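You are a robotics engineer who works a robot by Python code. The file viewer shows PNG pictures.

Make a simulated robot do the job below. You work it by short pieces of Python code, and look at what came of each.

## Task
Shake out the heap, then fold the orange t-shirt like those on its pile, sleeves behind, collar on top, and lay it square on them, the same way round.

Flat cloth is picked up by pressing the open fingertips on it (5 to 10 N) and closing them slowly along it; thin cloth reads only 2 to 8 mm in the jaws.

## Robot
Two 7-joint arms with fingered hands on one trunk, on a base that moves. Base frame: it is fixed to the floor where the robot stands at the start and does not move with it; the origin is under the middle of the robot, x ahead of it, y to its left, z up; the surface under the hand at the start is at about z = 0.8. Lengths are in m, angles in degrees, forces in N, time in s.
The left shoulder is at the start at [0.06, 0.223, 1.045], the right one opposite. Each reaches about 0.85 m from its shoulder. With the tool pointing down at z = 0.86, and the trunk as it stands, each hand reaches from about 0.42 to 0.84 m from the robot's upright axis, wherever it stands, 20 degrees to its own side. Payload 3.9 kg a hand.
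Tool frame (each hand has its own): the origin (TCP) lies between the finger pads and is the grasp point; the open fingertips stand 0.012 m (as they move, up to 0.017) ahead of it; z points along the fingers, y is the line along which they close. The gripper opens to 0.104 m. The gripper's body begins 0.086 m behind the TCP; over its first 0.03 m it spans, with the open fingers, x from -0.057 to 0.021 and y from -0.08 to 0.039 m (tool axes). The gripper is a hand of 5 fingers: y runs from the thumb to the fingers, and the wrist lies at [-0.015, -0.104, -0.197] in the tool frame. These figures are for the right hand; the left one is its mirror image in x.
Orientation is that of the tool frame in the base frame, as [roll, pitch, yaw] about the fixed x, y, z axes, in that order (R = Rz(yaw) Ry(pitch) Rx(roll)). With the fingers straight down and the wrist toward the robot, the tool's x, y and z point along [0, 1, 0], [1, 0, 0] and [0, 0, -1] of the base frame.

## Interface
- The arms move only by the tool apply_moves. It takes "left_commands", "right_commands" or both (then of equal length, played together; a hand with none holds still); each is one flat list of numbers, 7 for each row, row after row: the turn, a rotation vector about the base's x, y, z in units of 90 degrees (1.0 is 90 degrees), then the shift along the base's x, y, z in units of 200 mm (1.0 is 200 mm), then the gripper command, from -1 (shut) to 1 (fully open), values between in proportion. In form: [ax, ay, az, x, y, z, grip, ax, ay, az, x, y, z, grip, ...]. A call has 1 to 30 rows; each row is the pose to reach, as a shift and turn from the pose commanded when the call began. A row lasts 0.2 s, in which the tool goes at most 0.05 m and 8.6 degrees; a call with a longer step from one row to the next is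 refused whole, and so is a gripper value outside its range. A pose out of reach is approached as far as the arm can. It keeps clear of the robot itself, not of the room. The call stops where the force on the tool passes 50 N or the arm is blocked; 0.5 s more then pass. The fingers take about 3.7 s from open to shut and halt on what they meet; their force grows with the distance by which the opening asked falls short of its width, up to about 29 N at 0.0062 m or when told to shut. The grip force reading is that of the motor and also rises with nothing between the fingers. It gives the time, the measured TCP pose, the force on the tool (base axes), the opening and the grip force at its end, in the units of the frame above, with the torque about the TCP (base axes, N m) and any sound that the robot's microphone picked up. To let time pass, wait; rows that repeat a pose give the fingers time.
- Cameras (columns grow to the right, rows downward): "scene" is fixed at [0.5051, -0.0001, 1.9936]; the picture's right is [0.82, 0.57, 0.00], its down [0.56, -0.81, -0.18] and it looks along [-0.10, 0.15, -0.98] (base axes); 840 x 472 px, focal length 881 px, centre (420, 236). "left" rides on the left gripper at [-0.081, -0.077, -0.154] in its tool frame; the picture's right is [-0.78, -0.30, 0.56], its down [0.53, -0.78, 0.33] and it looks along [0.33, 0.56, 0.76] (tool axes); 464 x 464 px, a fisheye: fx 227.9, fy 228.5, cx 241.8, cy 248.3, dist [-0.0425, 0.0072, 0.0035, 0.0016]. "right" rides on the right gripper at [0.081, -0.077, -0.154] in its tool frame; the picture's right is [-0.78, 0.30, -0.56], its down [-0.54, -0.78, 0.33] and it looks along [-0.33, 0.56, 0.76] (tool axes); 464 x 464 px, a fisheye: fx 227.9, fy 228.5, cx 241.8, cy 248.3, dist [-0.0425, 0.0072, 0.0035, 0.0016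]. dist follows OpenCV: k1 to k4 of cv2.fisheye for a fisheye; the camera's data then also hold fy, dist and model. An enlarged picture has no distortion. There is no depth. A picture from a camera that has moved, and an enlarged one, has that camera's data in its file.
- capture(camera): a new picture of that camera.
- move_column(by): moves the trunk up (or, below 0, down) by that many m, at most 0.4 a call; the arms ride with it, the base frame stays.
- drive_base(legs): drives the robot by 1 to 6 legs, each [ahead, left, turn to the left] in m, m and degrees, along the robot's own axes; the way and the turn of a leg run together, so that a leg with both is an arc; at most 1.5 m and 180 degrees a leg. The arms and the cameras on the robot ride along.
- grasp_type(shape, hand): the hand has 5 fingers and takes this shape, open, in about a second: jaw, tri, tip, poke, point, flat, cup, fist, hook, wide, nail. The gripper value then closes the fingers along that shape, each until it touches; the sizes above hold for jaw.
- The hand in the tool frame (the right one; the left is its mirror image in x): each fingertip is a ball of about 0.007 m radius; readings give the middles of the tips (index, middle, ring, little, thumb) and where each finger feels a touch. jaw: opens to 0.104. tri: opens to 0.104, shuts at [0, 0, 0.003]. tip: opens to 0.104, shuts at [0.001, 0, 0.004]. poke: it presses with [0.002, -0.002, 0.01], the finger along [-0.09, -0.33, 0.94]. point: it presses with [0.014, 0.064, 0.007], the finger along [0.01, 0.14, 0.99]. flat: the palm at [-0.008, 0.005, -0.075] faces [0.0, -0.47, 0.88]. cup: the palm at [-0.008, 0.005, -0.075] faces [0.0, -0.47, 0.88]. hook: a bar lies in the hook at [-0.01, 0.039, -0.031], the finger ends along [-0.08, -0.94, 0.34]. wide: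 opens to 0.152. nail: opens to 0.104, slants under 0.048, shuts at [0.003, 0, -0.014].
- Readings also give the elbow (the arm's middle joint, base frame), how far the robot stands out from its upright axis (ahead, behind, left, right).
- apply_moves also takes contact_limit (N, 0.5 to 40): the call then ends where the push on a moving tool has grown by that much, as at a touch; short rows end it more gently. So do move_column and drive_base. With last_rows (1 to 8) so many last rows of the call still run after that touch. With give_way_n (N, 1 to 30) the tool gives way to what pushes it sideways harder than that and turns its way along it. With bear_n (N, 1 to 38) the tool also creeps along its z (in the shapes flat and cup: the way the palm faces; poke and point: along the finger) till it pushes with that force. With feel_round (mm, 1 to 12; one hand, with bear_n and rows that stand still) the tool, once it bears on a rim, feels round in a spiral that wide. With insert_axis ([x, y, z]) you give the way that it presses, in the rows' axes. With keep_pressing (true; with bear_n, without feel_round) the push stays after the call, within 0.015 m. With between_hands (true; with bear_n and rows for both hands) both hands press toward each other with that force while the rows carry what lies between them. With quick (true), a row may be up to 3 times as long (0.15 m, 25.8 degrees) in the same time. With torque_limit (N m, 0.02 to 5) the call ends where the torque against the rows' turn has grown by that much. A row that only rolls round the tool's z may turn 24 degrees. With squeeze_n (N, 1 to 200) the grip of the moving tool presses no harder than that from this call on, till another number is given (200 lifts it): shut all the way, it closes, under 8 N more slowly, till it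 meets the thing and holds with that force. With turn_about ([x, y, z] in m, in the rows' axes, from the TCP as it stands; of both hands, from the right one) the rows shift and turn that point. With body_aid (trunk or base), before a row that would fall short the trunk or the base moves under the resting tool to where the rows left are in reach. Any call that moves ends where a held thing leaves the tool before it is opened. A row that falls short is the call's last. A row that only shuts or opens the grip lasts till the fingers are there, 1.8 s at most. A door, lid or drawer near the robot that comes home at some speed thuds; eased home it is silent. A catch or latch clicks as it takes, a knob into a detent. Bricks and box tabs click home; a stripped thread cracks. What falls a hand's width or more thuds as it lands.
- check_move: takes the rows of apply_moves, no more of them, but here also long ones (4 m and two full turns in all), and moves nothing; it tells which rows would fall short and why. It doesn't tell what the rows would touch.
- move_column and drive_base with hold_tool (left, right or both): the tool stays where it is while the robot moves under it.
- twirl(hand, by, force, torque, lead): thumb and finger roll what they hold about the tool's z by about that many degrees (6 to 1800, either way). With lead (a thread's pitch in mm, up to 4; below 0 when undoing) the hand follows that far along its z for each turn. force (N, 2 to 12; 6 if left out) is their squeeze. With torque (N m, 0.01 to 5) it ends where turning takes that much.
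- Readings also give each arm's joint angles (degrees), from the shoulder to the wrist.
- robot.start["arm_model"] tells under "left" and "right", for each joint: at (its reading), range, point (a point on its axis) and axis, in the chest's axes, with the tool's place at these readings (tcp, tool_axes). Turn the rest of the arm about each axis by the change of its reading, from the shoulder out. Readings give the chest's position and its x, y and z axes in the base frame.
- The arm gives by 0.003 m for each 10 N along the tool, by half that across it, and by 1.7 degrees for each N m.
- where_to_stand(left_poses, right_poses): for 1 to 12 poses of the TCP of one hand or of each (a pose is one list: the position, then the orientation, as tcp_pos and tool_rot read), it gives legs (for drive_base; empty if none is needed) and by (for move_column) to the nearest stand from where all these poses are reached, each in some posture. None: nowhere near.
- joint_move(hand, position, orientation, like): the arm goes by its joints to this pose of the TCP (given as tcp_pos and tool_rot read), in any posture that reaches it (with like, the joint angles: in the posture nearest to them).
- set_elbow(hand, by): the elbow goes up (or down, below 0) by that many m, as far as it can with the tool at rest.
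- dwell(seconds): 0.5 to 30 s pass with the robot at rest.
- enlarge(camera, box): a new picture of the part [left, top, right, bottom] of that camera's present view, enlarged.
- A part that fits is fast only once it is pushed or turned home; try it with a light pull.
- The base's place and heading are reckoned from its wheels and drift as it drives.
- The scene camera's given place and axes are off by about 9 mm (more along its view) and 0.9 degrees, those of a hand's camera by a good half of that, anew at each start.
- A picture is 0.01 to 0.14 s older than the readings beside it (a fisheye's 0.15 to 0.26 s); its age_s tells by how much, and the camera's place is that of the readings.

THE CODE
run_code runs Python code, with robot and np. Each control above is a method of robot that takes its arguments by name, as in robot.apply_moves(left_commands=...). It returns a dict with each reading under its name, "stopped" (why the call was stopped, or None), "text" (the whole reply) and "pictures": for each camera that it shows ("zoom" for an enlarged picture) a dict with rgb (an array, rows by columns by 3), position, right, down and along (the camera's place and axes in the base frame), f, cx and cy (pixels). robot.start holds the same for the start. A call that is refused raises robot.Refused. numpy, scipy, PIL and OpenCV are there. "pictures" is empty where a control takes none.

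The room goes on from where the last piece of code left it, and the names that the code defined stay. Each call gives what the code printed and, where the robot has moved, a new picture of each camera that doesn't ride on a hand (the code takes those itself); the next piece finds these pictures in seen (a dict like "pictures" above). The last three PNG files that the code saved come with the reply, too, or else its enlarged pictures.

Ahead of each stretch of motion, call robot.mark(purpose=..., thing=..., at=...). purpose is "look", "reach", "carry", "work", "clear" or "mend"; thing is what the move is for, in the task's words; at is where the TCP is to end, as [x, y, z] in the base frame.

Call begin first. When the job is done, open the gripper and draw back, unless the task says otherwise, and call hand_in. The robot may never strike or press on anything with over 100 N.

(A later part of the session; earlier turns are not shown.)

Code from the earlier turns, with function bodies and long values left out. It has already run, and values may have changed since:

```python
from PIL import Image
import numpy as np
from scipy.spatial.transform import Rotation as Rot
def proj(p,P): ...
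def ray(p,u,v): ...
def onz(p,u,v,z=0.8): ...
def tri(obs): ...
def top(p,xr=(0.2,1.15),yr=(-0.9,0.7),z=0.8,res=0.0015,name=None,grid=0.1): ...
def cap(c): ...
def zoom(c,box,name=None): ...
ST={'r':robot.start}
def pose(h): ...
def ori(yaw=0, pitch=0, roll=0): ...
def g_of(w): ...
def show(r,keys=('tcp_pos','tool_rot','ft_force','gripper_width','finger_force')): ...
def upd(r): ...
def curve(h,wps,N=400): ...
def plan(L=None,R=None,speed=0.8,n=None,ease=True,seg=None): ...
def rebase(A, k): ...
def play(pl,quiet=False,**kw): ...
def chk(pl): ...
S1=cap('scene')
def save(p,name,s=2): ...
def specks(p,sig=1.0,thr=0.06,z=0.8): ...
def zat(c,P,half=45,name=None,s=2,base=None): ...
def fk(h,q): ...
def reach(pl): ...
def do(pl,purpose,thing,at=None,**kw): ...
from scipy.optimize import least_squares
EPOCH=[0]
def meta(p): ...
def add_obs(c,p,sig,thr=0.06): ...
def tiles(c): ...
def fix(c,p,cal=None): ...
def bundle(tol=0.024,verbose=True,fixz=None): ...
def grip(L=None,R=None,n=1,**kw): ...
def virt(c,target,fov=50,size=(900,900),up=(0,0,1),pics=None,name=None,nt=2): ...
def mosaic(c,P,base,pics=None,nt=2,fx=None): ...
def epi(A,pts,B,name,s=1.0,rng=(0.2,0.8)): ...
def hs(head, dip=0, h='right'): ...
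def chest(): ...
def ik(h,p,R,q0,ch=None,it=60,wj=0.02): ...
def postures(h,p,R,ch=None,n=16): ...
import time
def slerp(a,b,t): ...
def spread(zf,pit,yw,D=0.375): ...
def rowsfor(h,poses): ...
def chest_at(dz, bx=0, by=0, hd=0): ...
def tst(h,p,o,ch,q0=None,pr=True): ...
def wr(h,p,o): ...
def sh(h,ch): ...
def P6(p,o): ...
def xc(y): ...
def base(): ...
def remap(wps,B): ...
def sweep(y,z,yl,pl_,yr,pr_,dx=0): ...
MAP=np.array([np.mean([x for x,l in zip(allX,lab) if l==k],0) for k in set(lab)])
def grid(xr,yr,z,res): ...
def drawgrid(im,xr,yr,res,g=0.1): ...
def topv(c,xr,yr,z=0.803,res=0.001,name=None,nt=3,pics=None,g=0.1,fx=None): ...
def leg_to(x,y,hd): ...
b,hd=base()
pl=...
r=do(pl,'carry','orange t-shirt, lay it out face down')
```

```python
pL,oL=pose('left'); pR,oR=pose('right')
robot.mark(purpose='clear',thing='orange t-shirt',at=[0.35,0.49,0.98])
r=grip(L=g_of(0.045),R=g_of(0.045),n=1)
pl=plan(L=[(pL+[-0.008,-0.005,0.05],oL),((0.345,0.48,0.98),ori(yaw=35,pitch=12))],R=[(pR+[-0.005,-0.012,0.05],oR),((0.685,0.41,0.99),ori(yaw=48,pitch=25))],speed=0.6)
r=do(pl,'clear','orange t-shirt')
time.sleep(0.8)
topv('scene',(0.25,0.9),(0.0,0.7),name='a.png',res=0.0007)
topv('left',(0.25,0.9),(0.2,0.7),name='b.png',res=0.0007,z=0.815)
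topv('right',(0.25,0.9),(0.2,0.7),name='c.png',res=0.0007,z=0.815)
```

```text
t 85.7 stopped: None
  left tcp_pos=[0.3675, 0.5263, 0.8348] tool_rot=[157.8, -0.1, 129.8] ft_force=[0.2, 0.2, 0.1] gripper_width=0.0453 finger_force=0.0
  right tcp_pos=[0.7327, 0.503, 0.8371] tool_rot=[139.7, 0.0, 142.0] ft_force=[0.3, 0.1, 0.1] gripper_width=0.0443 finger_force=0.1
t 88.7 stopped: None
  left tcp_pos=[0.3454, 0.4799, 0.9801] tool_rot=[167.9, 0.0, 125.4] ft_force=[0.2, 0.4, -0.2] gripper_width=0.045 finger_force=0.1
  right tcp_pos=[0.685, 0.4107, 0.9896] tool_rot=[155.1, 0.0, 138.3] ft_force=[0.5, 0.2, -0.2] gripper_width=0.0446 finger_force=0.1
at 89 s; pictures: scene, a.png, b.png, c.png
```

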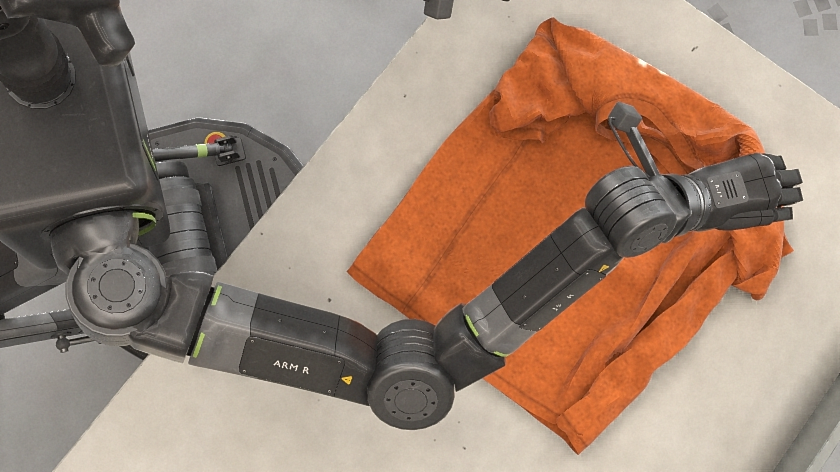

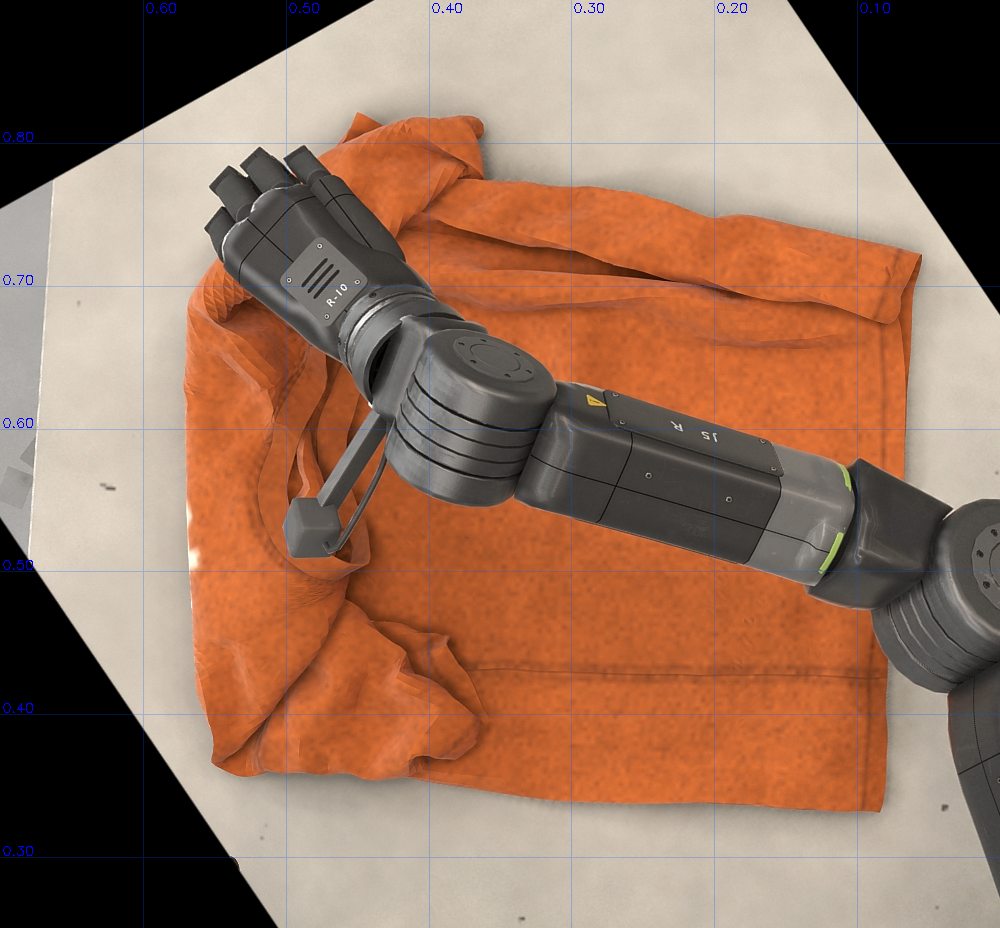

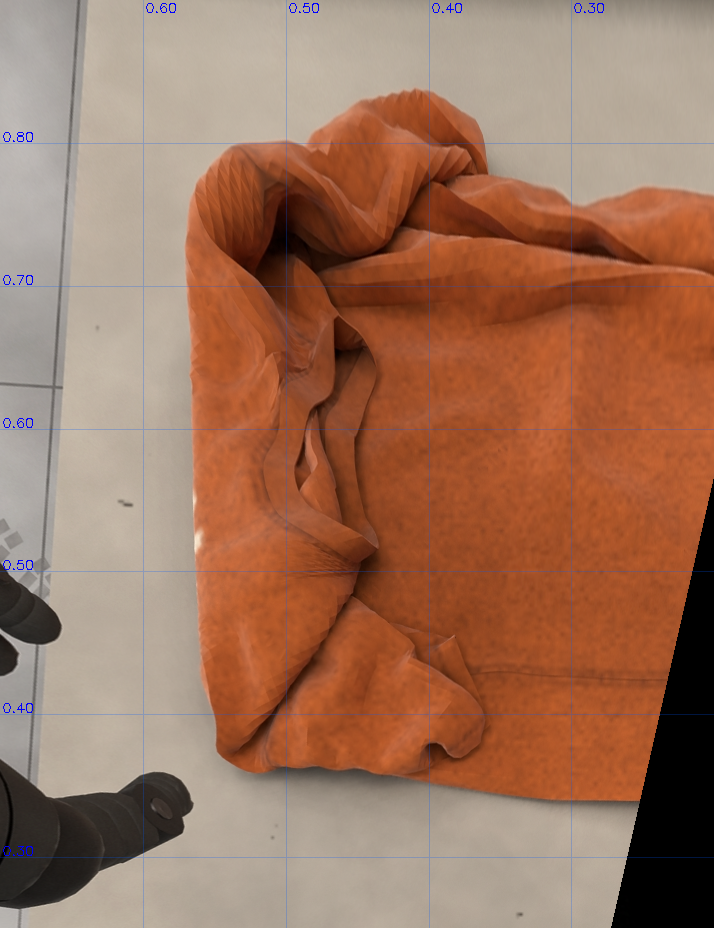

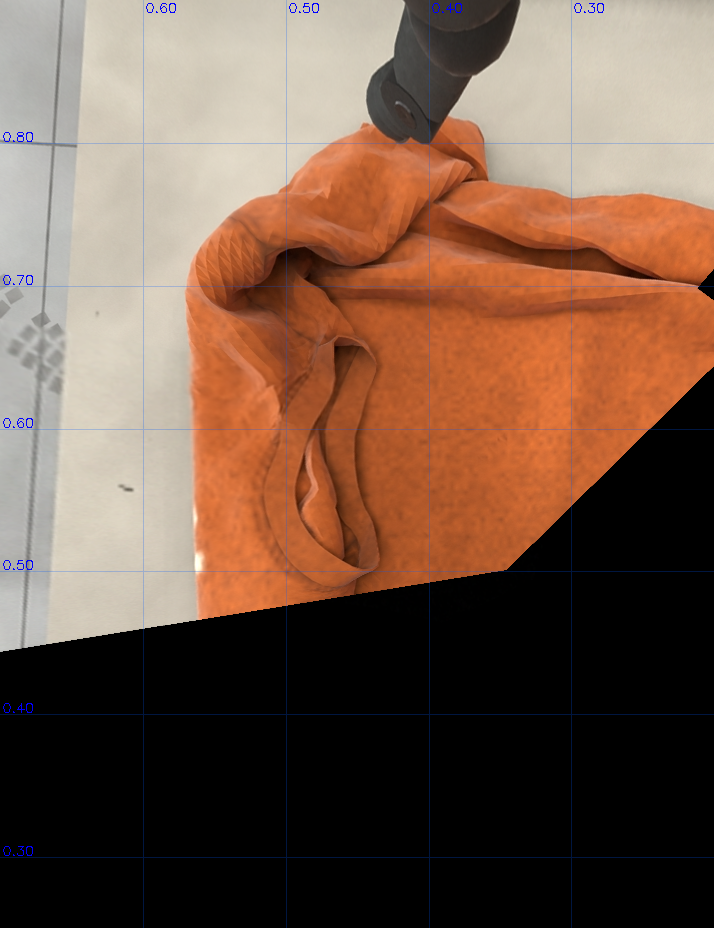

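```python
VLs=virt('left',(0.42,0.46,0.81),fov=48,size=(1000,900),name='a.png',nt=2)
topv('scene',(0.33,0.55),(0.33,0.58),name='b.png',res=0.00025,z=0.815,nt=1,g=0.05)
topv('scene',(0.62,0.86),(0.02,0.52),name='c.png',res=0.0004,z=0.808,nt=2,g=0.05)
```

```text
at 89 s; pictures: a.png, b.png, c.png
```

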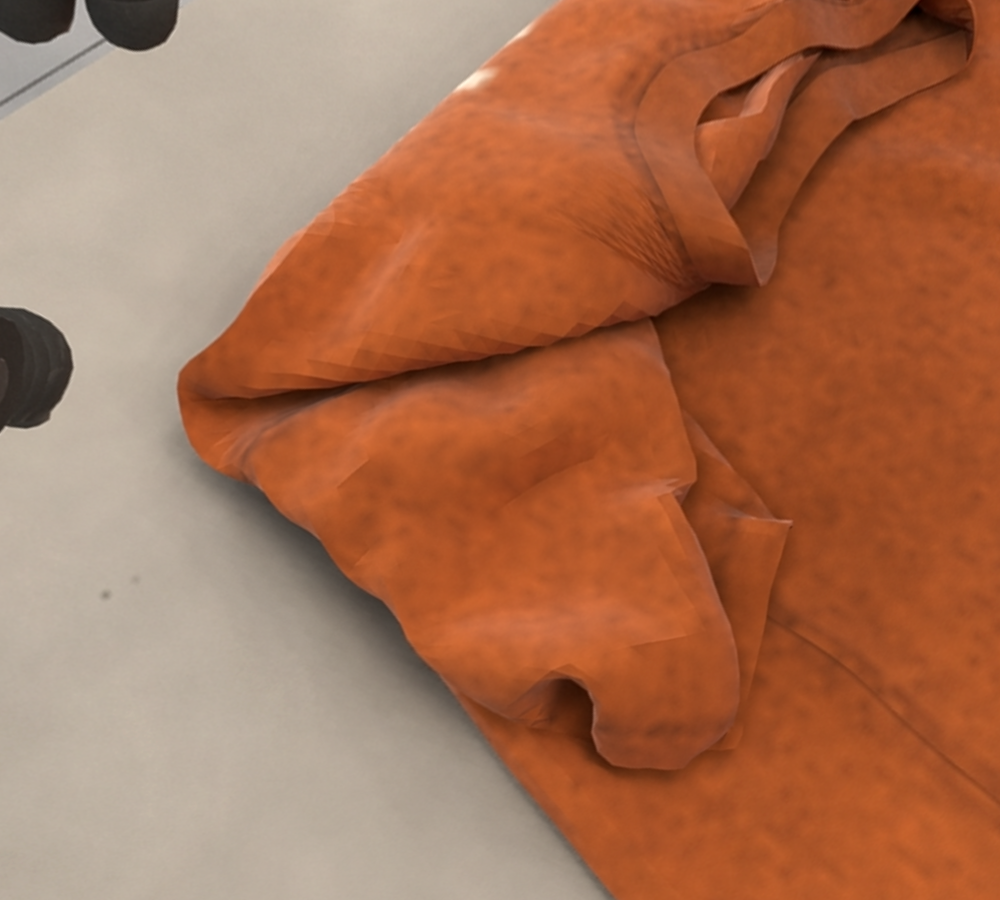

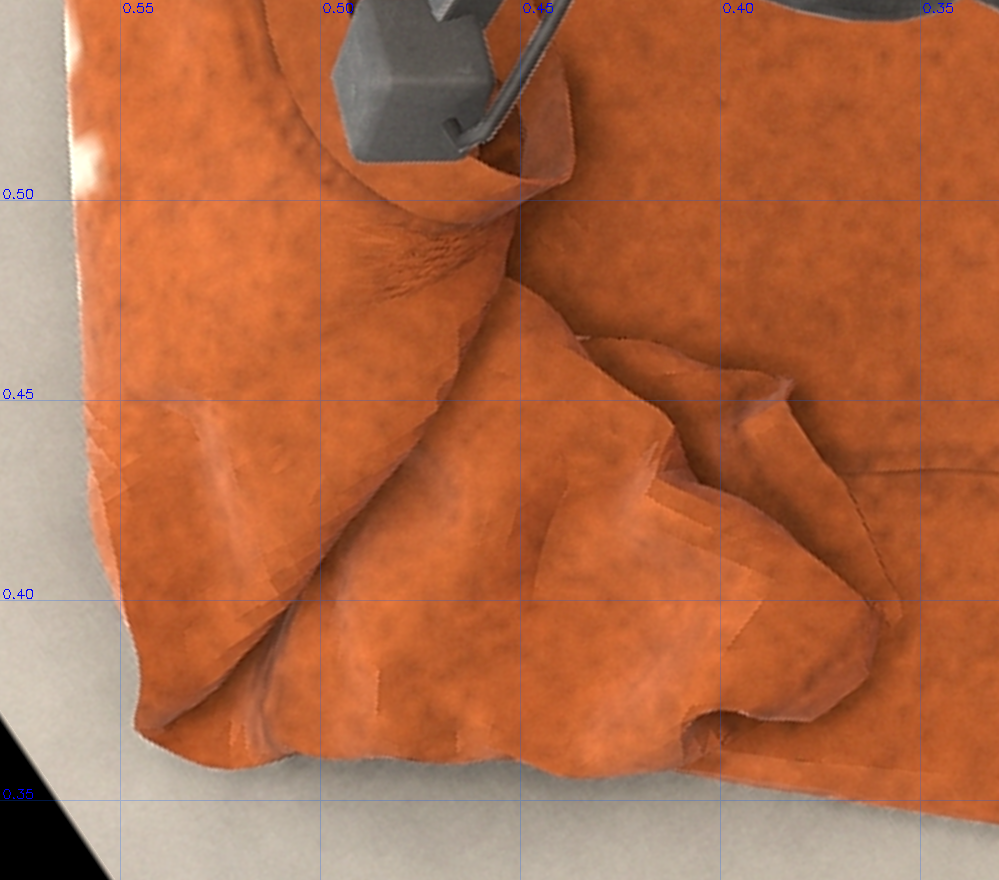

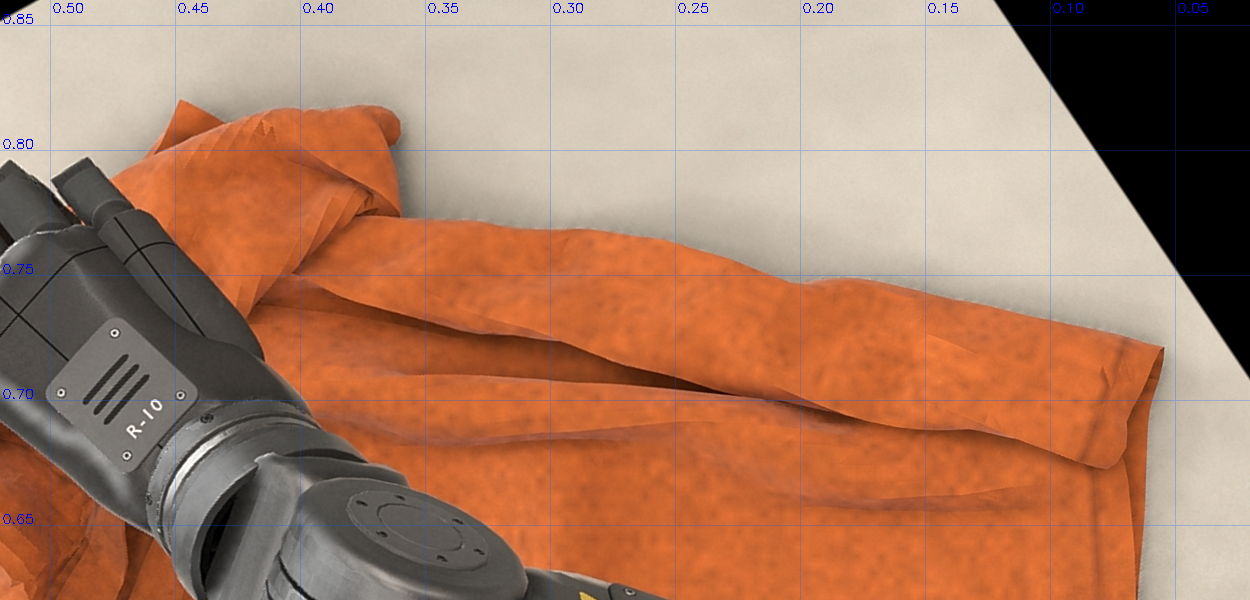

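```python
robot.mark(purpose='reach',thing='orange t-shirt, collar',at=[0.50,0.445,0.83])
r=upd(robot.drive_base(legs=[leg_to(-0.05,0.34,-3.5)])); show(r); print(r['robot x, y, heading'],r['left_joint angles'],r['right_joint angles'])
EPOCH[0]=1
topv('scene',(0.25,0.9),(0.0,0.7),name='a.png',res=0.0007)
save(cap('left'),'b.png'); save(cap('right'),'c.png')
```

```text
t 91.8 stopped: None
  left tcp_pos=[0.5472, 0.338, 0.9799] tool_rot=[167.9, 0.0, 73.2] ft_force=[0.3, -0.3, 0.0] gripper_width=0.045 finger_force=0.0
  right tcp_pos=[0.7006, 0.0262, 0.9898] tool_rot=[155.1, 0.0, 85.6] ft_force=[0.0, -0.2, -0.1] gripper_width=0.0446 finger_force=0.0
[-0.0536, 0.3428, -2.7] [78.4, 12.3, -42.9, 98.0, 31.0, -96.8, 37.5] [83.1, 31.6, -42.6, 69.4, 34.4, -62.0, 25.4]
at 92 s; pictures: scene, a.png, b.png, c.png
```

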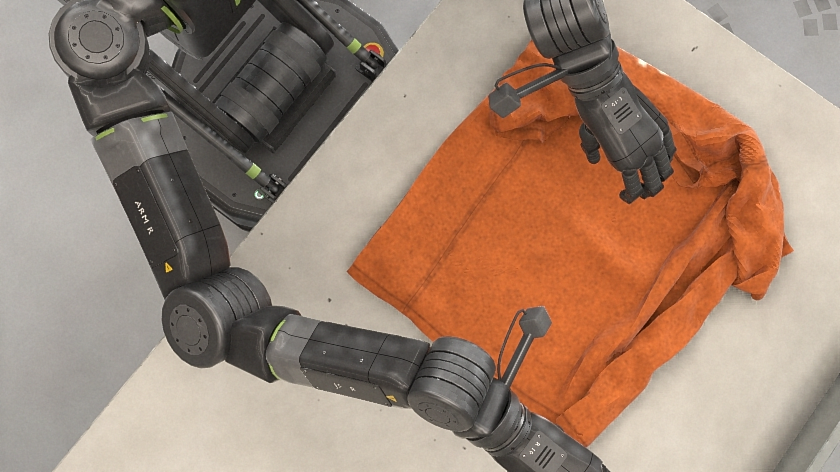

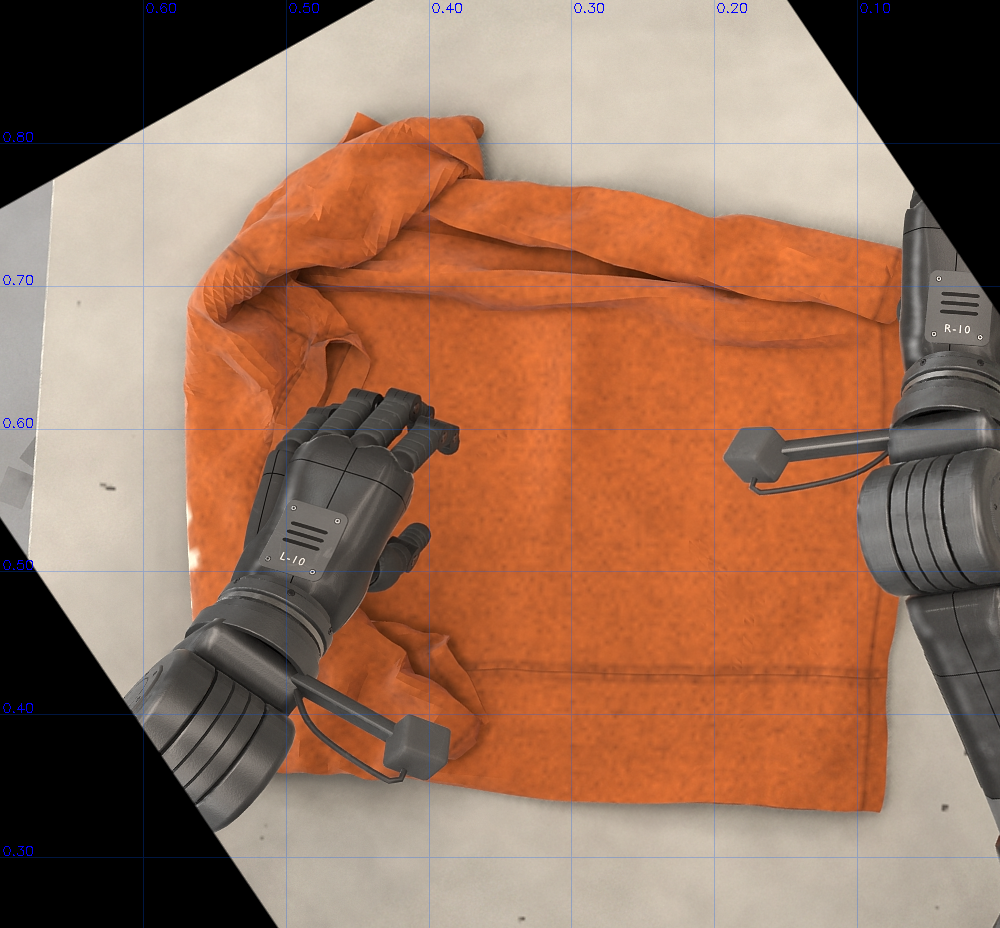

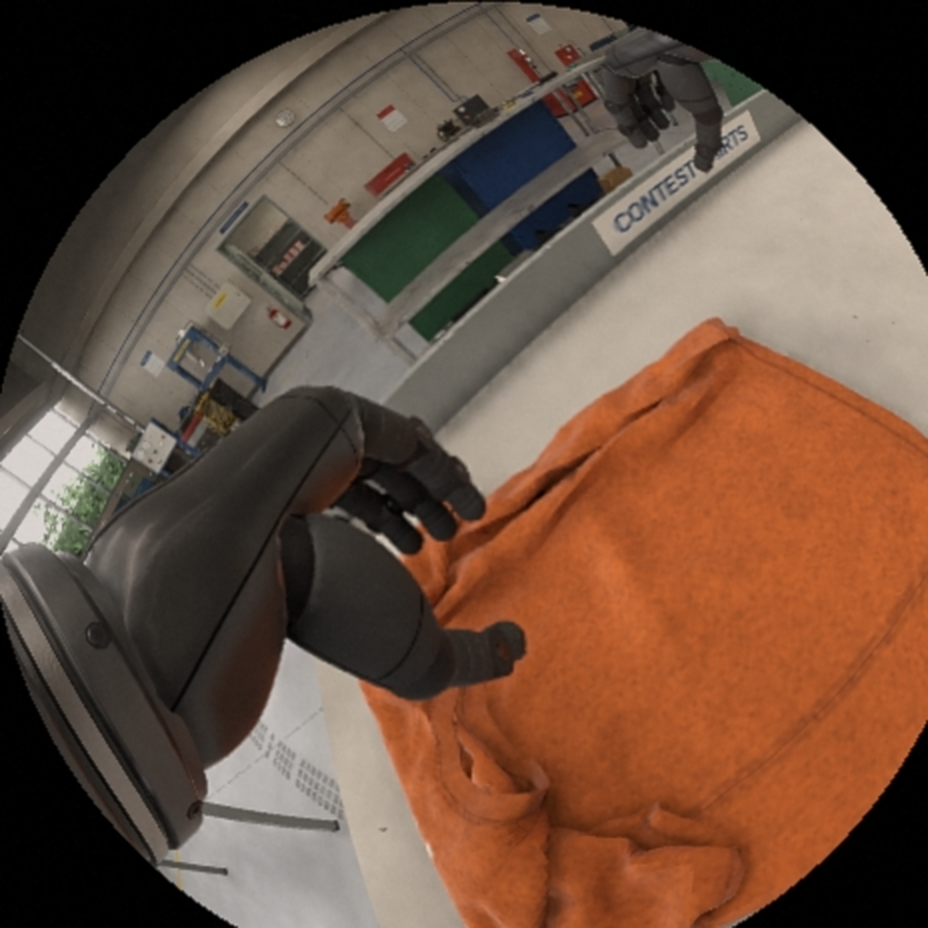

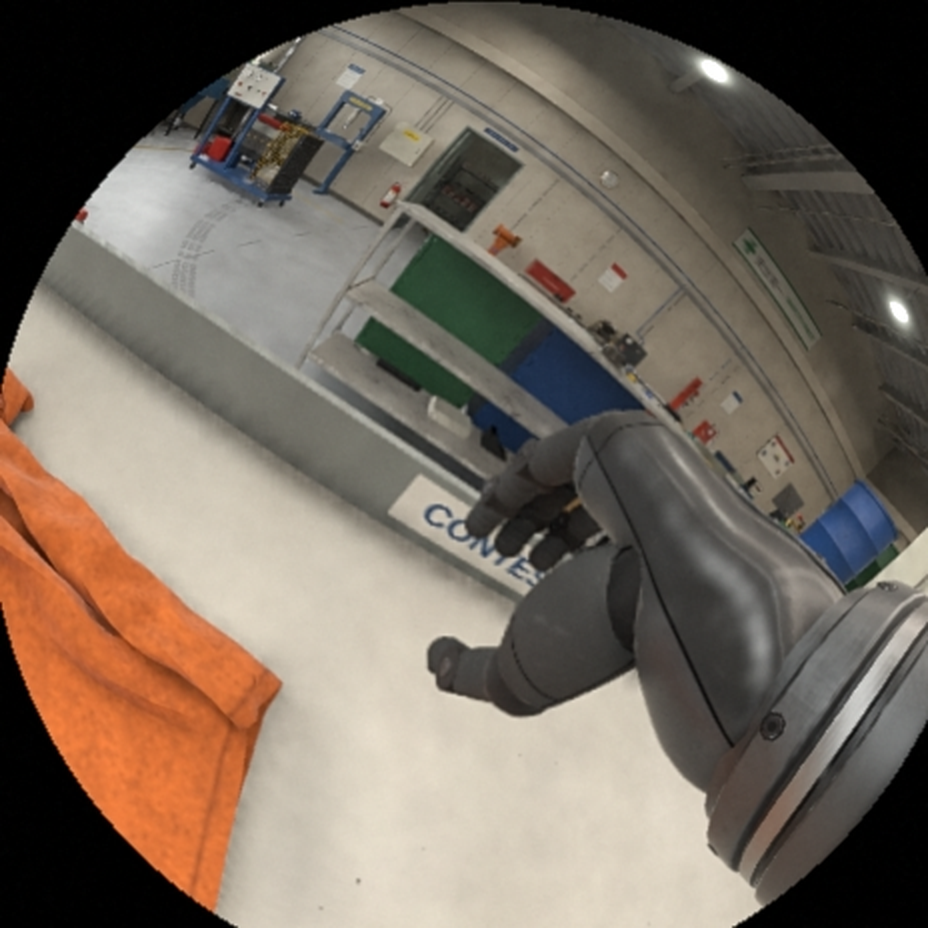

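```python
ODO=[np.zeros(3)]   # world = Rz(th) * reported + (dx,dy)
_cap0=cap; _zoom0=zoom; _fix0=fix
def cap(c):
    p=robot.capture(camera=c)['pictures'][c]; p['odo']=ODO[0]; return p
def zoom(c,box,name=None):
    p=robot.enlarge(camera=c,box=[int(b) for b in box])['pictures']['zoom']; p['odo']=ODO[0]
    if name: Image.fromarray(p['rgb']).save(name)
    return p
def fix(c,p,cal=None):
    q=_fix0(c,p,cal)
    if c!='scene' and 'odo' in p:
        o=p['odo']; Rz=Rot.from_euler('z',o[2]); q['position']=Rz.apply(q['position'])+[o[0],o[1],0]
        for k in ('right','down','along'): q[k]=Rz.apply(q[k])
    return q
def pose(h):
    r=ST['r']; o=ODO[0]; Rz=Rot.from_euler('z',o[2])
    return Rz.apply(np.array(r[h+'_tcp_pos'],float))+[o[0],o[1],0],Rz*Rot.from_euler('xyz',r[h+'_tool_rot'],degrees=True)
def base():
    b=ST['r']['robot x, y, heading']; o=ODO[0]
    return Rot.from_euler('z',o[2]).apply([b[0],b[1],0.])+[o[0],o[1],0],b[2]+np.degrees(o[2])
def chest():
    r=ST['r']; o=ODO[0]; Rz=Rot.from_euler('z',o[2])
    return Rz.apply(r['chest position'])+[o[0],o[1],0],Rz.as_matrix()@np.array(r['chest axes']).T
def torep(pl):
    Ri=Rot.from_euler('z',-ODO[0][2]); return {h:np.c_[Ri.apply(A[:,:3]),Ri.apply(A[:,3:6]),A[:,6]] for h,A in pl.items()}
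_play0=play; _reach0=reach
def play(pl,**kw): return _play0(torep(pl),**kw)
def reach(pl): return _reach0(torep(pl))
def drive(x,y,hd,**kw):
    r=upd(robot.drive_base(legs=[leg_to(x,y,hd)],**kw)); ODO[0]=ODO[0].copy(); show(r); print(r['robot x, y, heading']); return r
def relocate(tol=0.015,cams=('left','right')):
    pts=[]
    for c in cams:
        for p in tiles(c):
            pts+=[o[2][:2] for o in specks(fix(c,p),sig=2.0,thr=0.06,z=0.8)]
    pts=np.array(pts)
    if len(pts)==0: print('no specks'); return
    D=pts[:,None]-MAP[None]; best=None
    for i,j in zip(*np.nonzero(np.linalg.norm(D,axis=2)<tol*2)):
        n=(np.linalg.norm(D-D[i,j],axis=2).min(1)<0.004).sum()
        if best is None or n>best[0]: best=(n,D[i,j])
    if best is None: print('no match'); return
    dd=np.linalg.norm(D-best[1],axis=2); m=dd.min(1)<0.0065; A=pts[m]; B=MAP[dd.argmin(1)][m]; c0=A.mean(0)
    def rs(x): return np.r_[((Rot.from_euler('z',x[2]).apply(np.c_[A-c0,np.zeros(len(A))])[:,:2]+c0+x[:2]-B)/0.0007).ravel(),x[2]/np.radians(0.4)]
    s=least_squares(rs,np.zeros(3),loss='soft_l1'); x=s.x
    Rz=Rot.from_euler('z',x[2]).as_matrix()[:2,:2]; o=ODO[0]
    o[:2]=Rz@(o[:2]-c0)+c0+x[:2]; o[2]+=x[2]
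    print('matched',len(A),'of',len(pts),'spread',np.round(np.ptp(A,axis=0),2),'shift mm',np.round(x[:2]*1000,1),'deg',round(np.degrees(x[2]),2),'rms mm',round(np.sqrt(np.mean(s.fun[:-1]**2))*0.7,2))
relocate()
VLc=virt('left',(0.51,0.46,0.82),fov=30,size=(900,900),name='a.png',nt=1)
```

```text
matched 19 of 21 spread [0.19 0.96] shift mm [0.6 1.8] deg 0.03 rms mm 0.61
at 92 s; pictures: a.png
```

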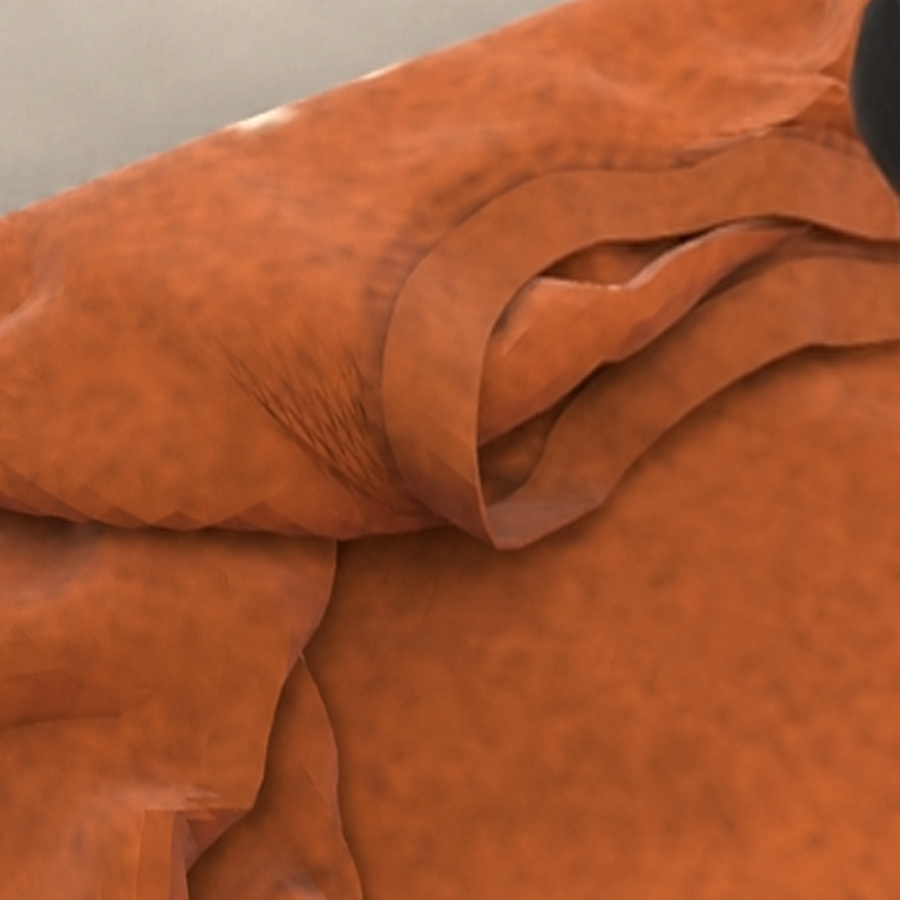

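```python
for nm,a,b in [('tip',(497,547),(760,287)),('base',(445,520),(708,283)),('sleeve top',(335,541),(652,320)),('sleeve kink',(145,810),(660,497)),('inner',(483,445),(728,213))]:
    print(nm,*tri([(VLc,*a),(VLs,*b)]))
```

```text
tip [0.5056325  0.43180503 0.82841181] [7.215826119661544e-05, 7.215826119677487e-05]
base [0.50206501 0.4465129  0.81978963] [0.00046024944165313787, 0.00046024944165294173]
sleeve top [0.48074348 0.45188952 0.81884246] [0.00010334055636182697, 0.00010334055636203713]
sleeve kink [0.42771607 0.41044006 0.83537583] [7.857182317751863e-05, 7.857182317757813e-05]
inner [0.51156667 0.44949877 0.83946327] [0.0022471831137291912, 0.002247183113729218]
at 92 s; pictures: none, as the robot has not moved
```

```python
G=np.array([0.507,0.441,0.8225]); oL=ori(yaw=-8,pitch=5)
pl=plan(L=[(G+[0,0,0.075],oL,g_of(0.028)),(G,oL,g_of(0.028))],R=[((0.52,0.06,0.96),ori(yaw=5,pitch=12)),((0.44,0.085,0.94),ori(yaw=8,pitch=5))],speed=0.6)
r=do(pl,'reach','orange t-shirt, collar',at=G); print(r.get('left_touch'))
V1=virt('left',G,fov=40,size=(700,700),name='a.png',nt=1)
r=grip(L=-1); print(r.get('left_touch'))
V1=virt('left',G,fov=40,size=(700,700),name='b.png',nt=1)
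```

```text
t 95.3 stopped: None
  left tcp_pos=[0.5092, 0.438, 0.8268] tool_rot=[174.6, -0.1, 81.8] ft_force=[0.0, -0.1, 0.3] gripper_width=0.0288 finger_force=0.0
  right tcp_pos=[0.4394, 0.0828, 0.9405] tool_rot=[175.2, 0.0, 97.8] ft_force=[0.4, 0.1, 0.1] gripper_width=0.0446 finger_force=0.1
None
t 97.6 stopped: None
  left tcp_pos=[0.5085, 0.4384, 0.8272] tool_rot=[174.6, 0.0, 81.8] ft_force=[0.3, 0.2, 0.0] gripper_width=0.0 finger_force=28.7
  right tcp_pos=[0.4391, 0.0831, 0.9415] tool_rot=[175.1, 0.0, 97.8] ft_force=[0.3, 0.1, 0.1] gripper_width=0.0446 finger_force=0.0
None
at 98 s; hardest press of base, trunk or arm so far: 43 N; pictures: scene, a.png, b.png
```

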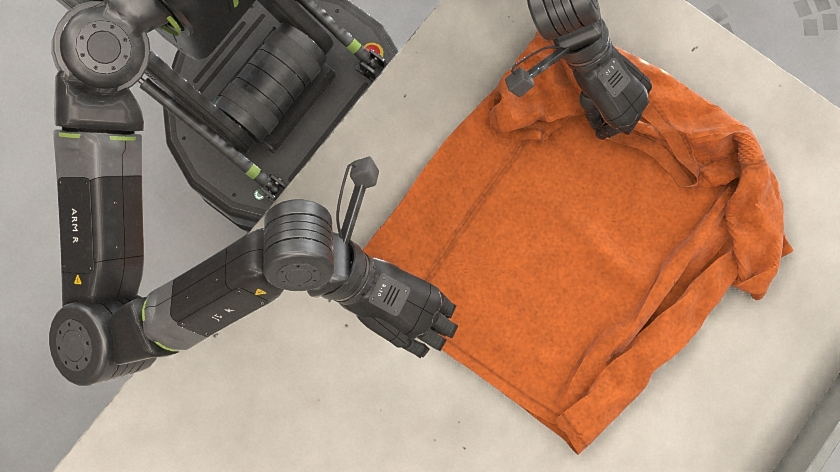

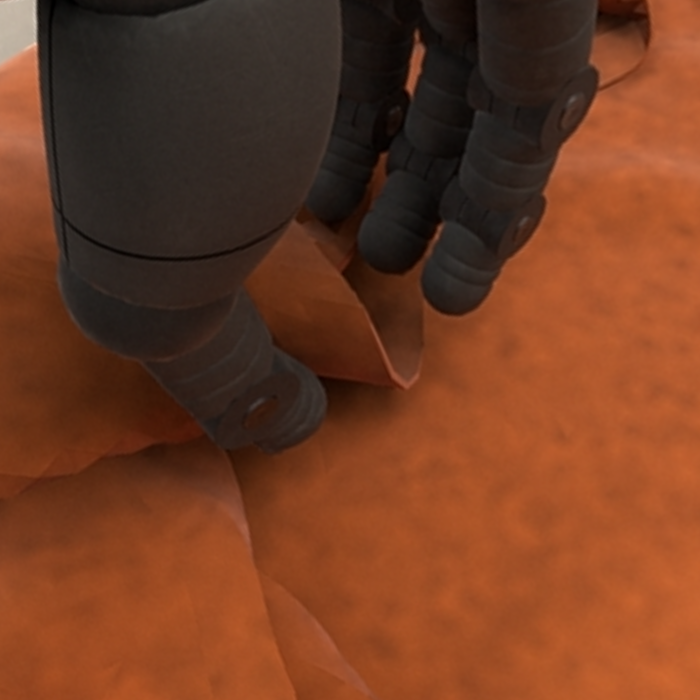

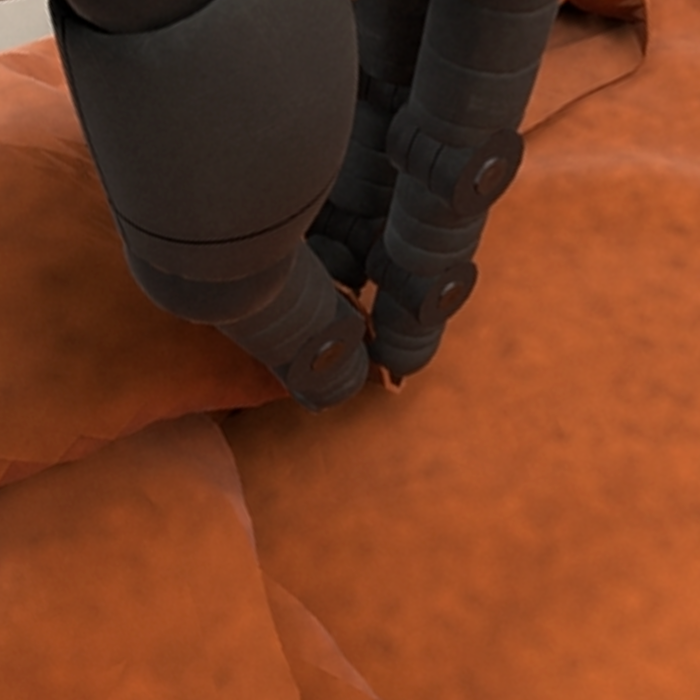

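```python
print(ST['r']['text'])
save(cap('left'),'a.png'); save(cap('right'),'b.png')
save(zoom('scene',[140,0,520,260]),'c.png',1.5)
```

```text
time_s: 97.6
left_tcp_pos: [0.5085, 0.4384, 0.8272]
left_tool_rot: [174.6, 0.0, 81.8]
left_ft_force: [0.3, 0.2, 0.0]
left_mean force: [0.15, 0.09, 0.03]
left_torque: [-0.02, 0.01, -0.02]
left_gripper_width: 0.0
left_finger_force: 28.7
left_shape: jaw
left_fingertips: [[-0.0073, 0.0035, 0.0044], [0.0118, 0.0003, 0.0038], [0.028, -0.0001, 0.0011], [0.0422, 0.002, -0.0119], [-0.0003, -0.0093, 0.0033]]
left_joint angles: [56.2, 28.3, -42.1, 111.8, 26.4, -92.1, 42.9]
left_elbow: [0.244, 0.696, 0.865]
right_tcp_pos: [0.4391, 0.0831, 0.9415]
right_tool_rot: [175.1, 0.0, 97.8]
right_ft_force: [0.3, 0.1, 0.1]
right_mean force: [0.38, 0.08, 0.03]
right_torque: [-0.01, 0.05, 0.0]
right_gripper_width: 0.0446
right_finger_force: 0.0
right_shape: jaw
right_fingertips: [[0.006, 0.03, 0.0038], [-0.0109, 0.0287, 0.0042], [-0.0284, 0.0298, 0.0], [-0.0432, 0.0316, -0.0126], [0.0005, -0.0299, 0.0036]]
right_joint angles: [69.4, 53.3, -36.7, 121.8, 58.5, -92.4, 39.4]
right_elbow: [0.164, -0.146, 0.967]
left joints allow a turn about the tool's z of: [210.0, -40.0]
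the left forearm leant on something, up to 43 N
trunk travel left (down, up): [-0.179, 0.212]
robot x, y, heading: [-0.0535, 0.3429, -2.8]
stands out: [0.6, 0.42, 0.44, 0.56]
chest position: [-0.0353, 0.3385, 1.0611]
chest axes: [[0.9854, -0.0468, -0.1634], [0.0481, 0.9988, 0.0041], [0.163, -0.0119, 0.9865]]
hardest press of base, trunk or arm so far: 43 N
at 98 s; hardest press of base, trunk or arm so far: 43 N; pictures: a.png, b.png, c.png
```

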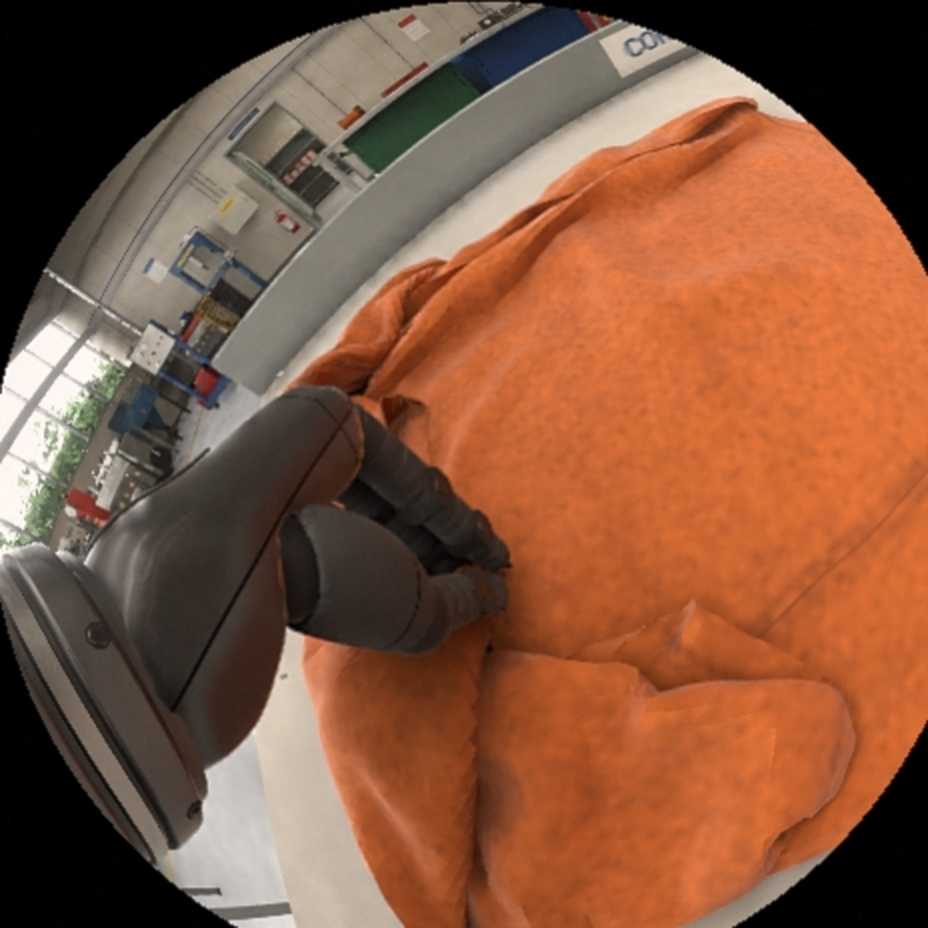

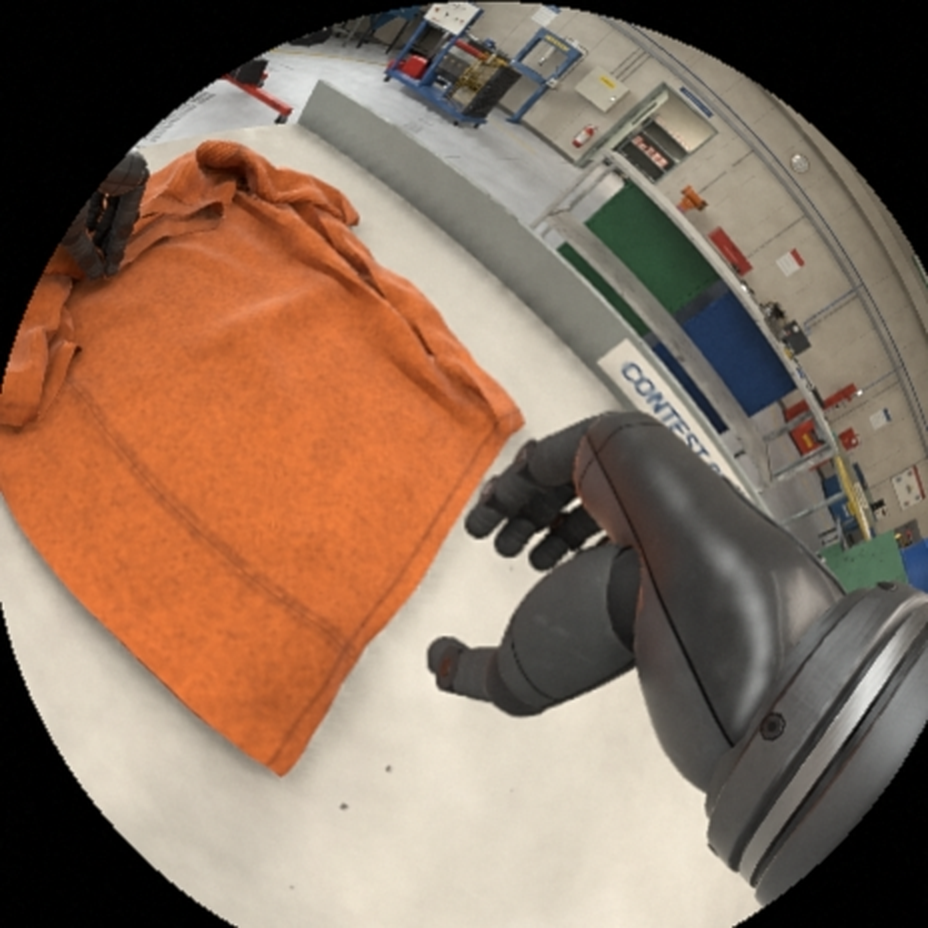

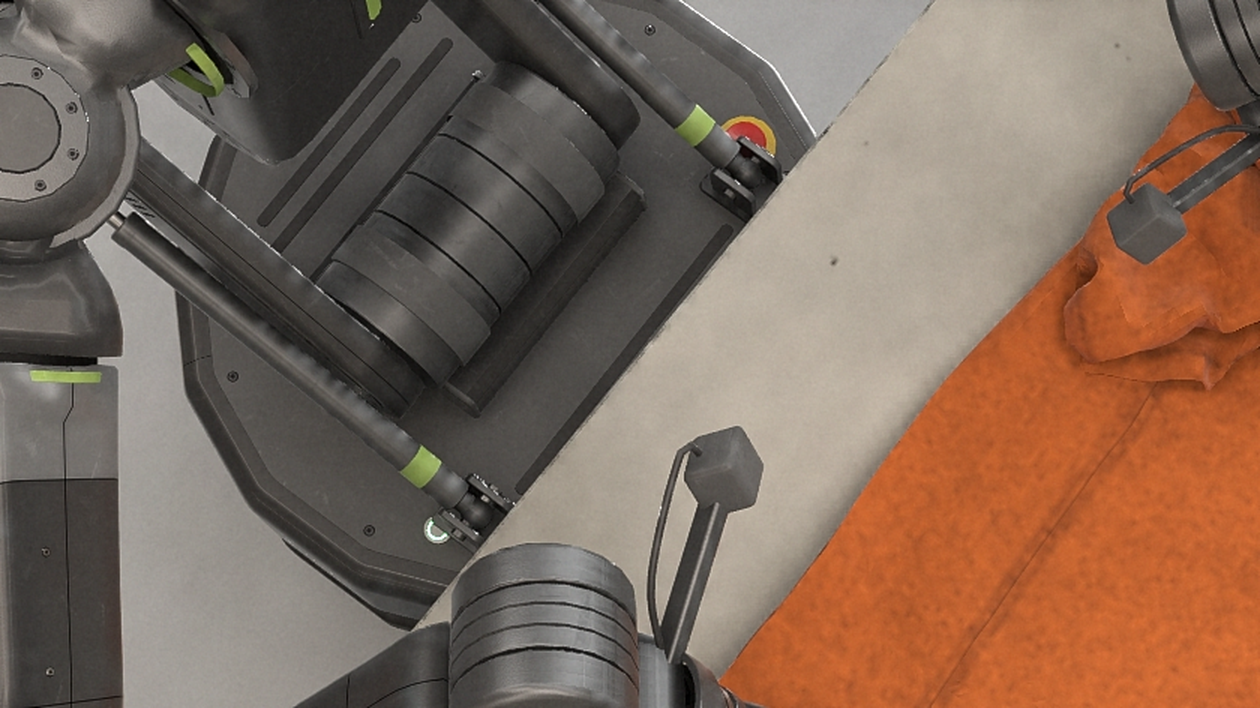

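```python
robot.mark(purpose='mend',thing='left forearm off the table',at=[0.508,0.44,0.825])
r=upd(robot.set_elbow(hand='left',by=0.12)); show(r); print(r['left_elbow'],r['left_joint angles']); print([l for l in r['text'].split('\n') if 'leant' in l or 'hardest' in l])
r=upd(robot.move_column(by=0.17,hold_tool='both')); show(r); print(r['left_elbow'],r['right_elbow'],r['chest position']); print([l for l in r['text'].split('\n') if 'leant' in l or 'hardest' in l])
def show(r,keys=('tcp_pos','tool_rot','ft_force','gripper_width','elbow')):
    print('t',r.get('time_s'),'stopped:',r.get('stopped'),[l for l in r['text'].split('\n') if 'leant' in l or 'hardest' in l or 'sound' in l or 'short' in l])
    for h in ('left','right'):
        print(' ',h,*[f"{k}={r.get(h+'_'+k)}" for k in keys])
V1=virt('left',G,fov=40,size=(700,700),name='b.png',nt=1)
```

```text
t 99.3 stopped: None
  left tcp_pos=[0.5061, 0.4398, 0.8234] tool_rot=[175.0, 0.0, 81.9] ft_force=[0.2, 0.1, 0.2] gripper_width=0.0 finger_force=29.0
  right tcp_pos=[0.439, 0.0853, 0.9425] tool_rot=[175.1, 0.1, 97.9] ft_force=[0.4, -0.2, 0.1] gripper_width=0.0446 finger_force=0.0
[0.272, 0.752, 0.9869] [83.1, 41.1, -78.0, 111.6, 41.2, -76.9, 66.0]
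['the left forearm leant on something, up to 37 N', 'hardest press of base, trunk or arm so far: 43 N']
t 102.6 stopped: None
  left tcp_pos=[0.5065, 0.4395, 0.8221] tool_rot=[175.1, 0.0, 81.9] ft_force=[0.1, 0.2, 0.4] gripper_width=0.0 finger_force=28.9
  right tcp_pos=[0.4391, 0.0852, 0.9412] tool_rot=[175.1, 0.1, 97.8] ft_force=[0.2, -0.3, -0.3] gripper_width=0.0446 finger_force=0.1
[0.226, 0.714, 1.096] [0.089, -0.136, 1.086] [-0.0808, 0.3443, 1.2342]
['hardest press of base, trunk or arm so far: 43 N']
at 103 s; hardest press of base, trunk or arm so far: 43 N; pictures: scene, b.png
```

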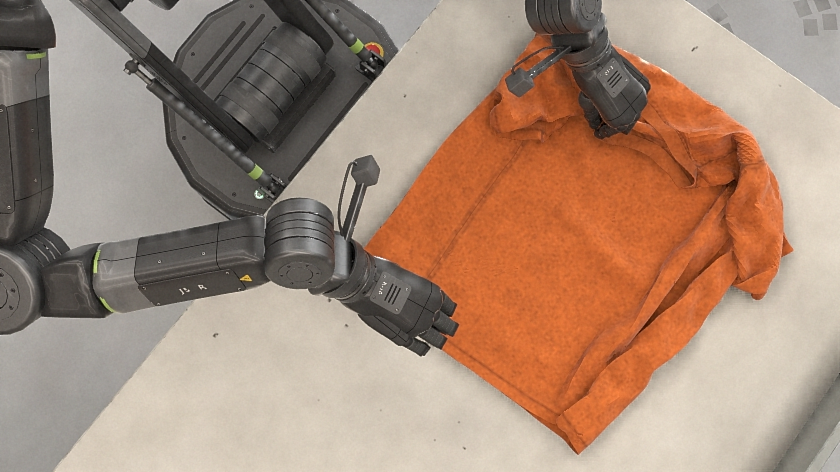

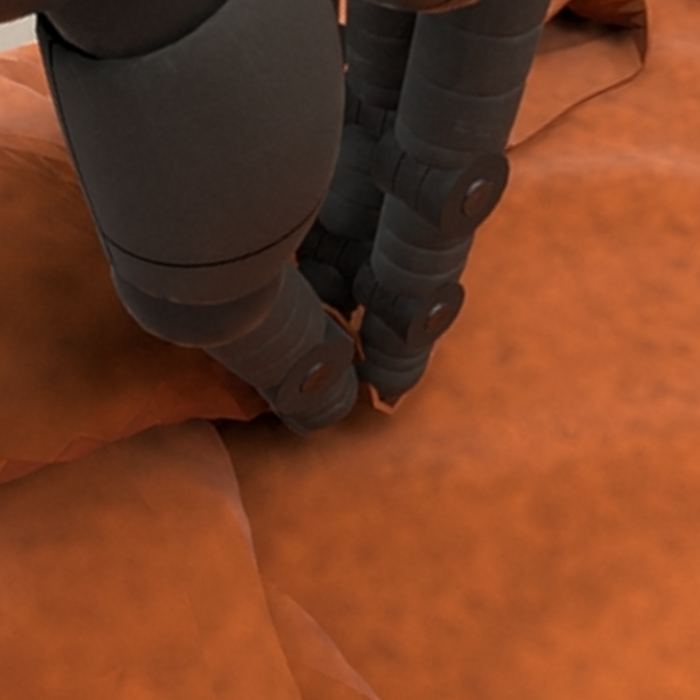

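```python
p0,o0=pose('left')
W=[]
for a in (35,70,105,140,172):
    t=a/180; rad=0.122+0.012*t
    W.append(((0.507-0.05*t,0.561-rad*np.cos(np.radians(a)),0.818+0.11*np.sin(np.radians(a))),ori(yaw=-8,pitch=5+5*t)))
pl=plan(L=W,speed=0.6)
r=do(pl,'work','orange t-shirt, open the collar flap')
topv('scene',(0.25,0.9),(0.0,0.8),name='a.png',res=0.0007)
topv('left',(0.25,0.9),(0.3,0.8),name='b.png',res=0.0007,z=0.815)
```

```text
t 106.4 stopped: None ['hardest press of base, trunk or arm so far: 43 N']
  left tcp_pos=[0.4589, 0.6912, 0.8341] tool_rot=[170.3, -0.1, 82.1] ft_force=[0.7, -0.3, 0.0] gripper_width=0.0 elbow=[0.096, 0.858, 1.158]
  right tcp_pos=[0.4388, 0.0861, 0.9422] tool_rot=[175.1, 0.2, 97.8] ft_force=[0.3, -0.3, -0.2] gripper_width=0.0446 elbow=[0.088, -0.136, 1.087]
at 107 s; hardest press of base, trunk or arm so far: 43 N; pictures: scene, a.png, b.png
```

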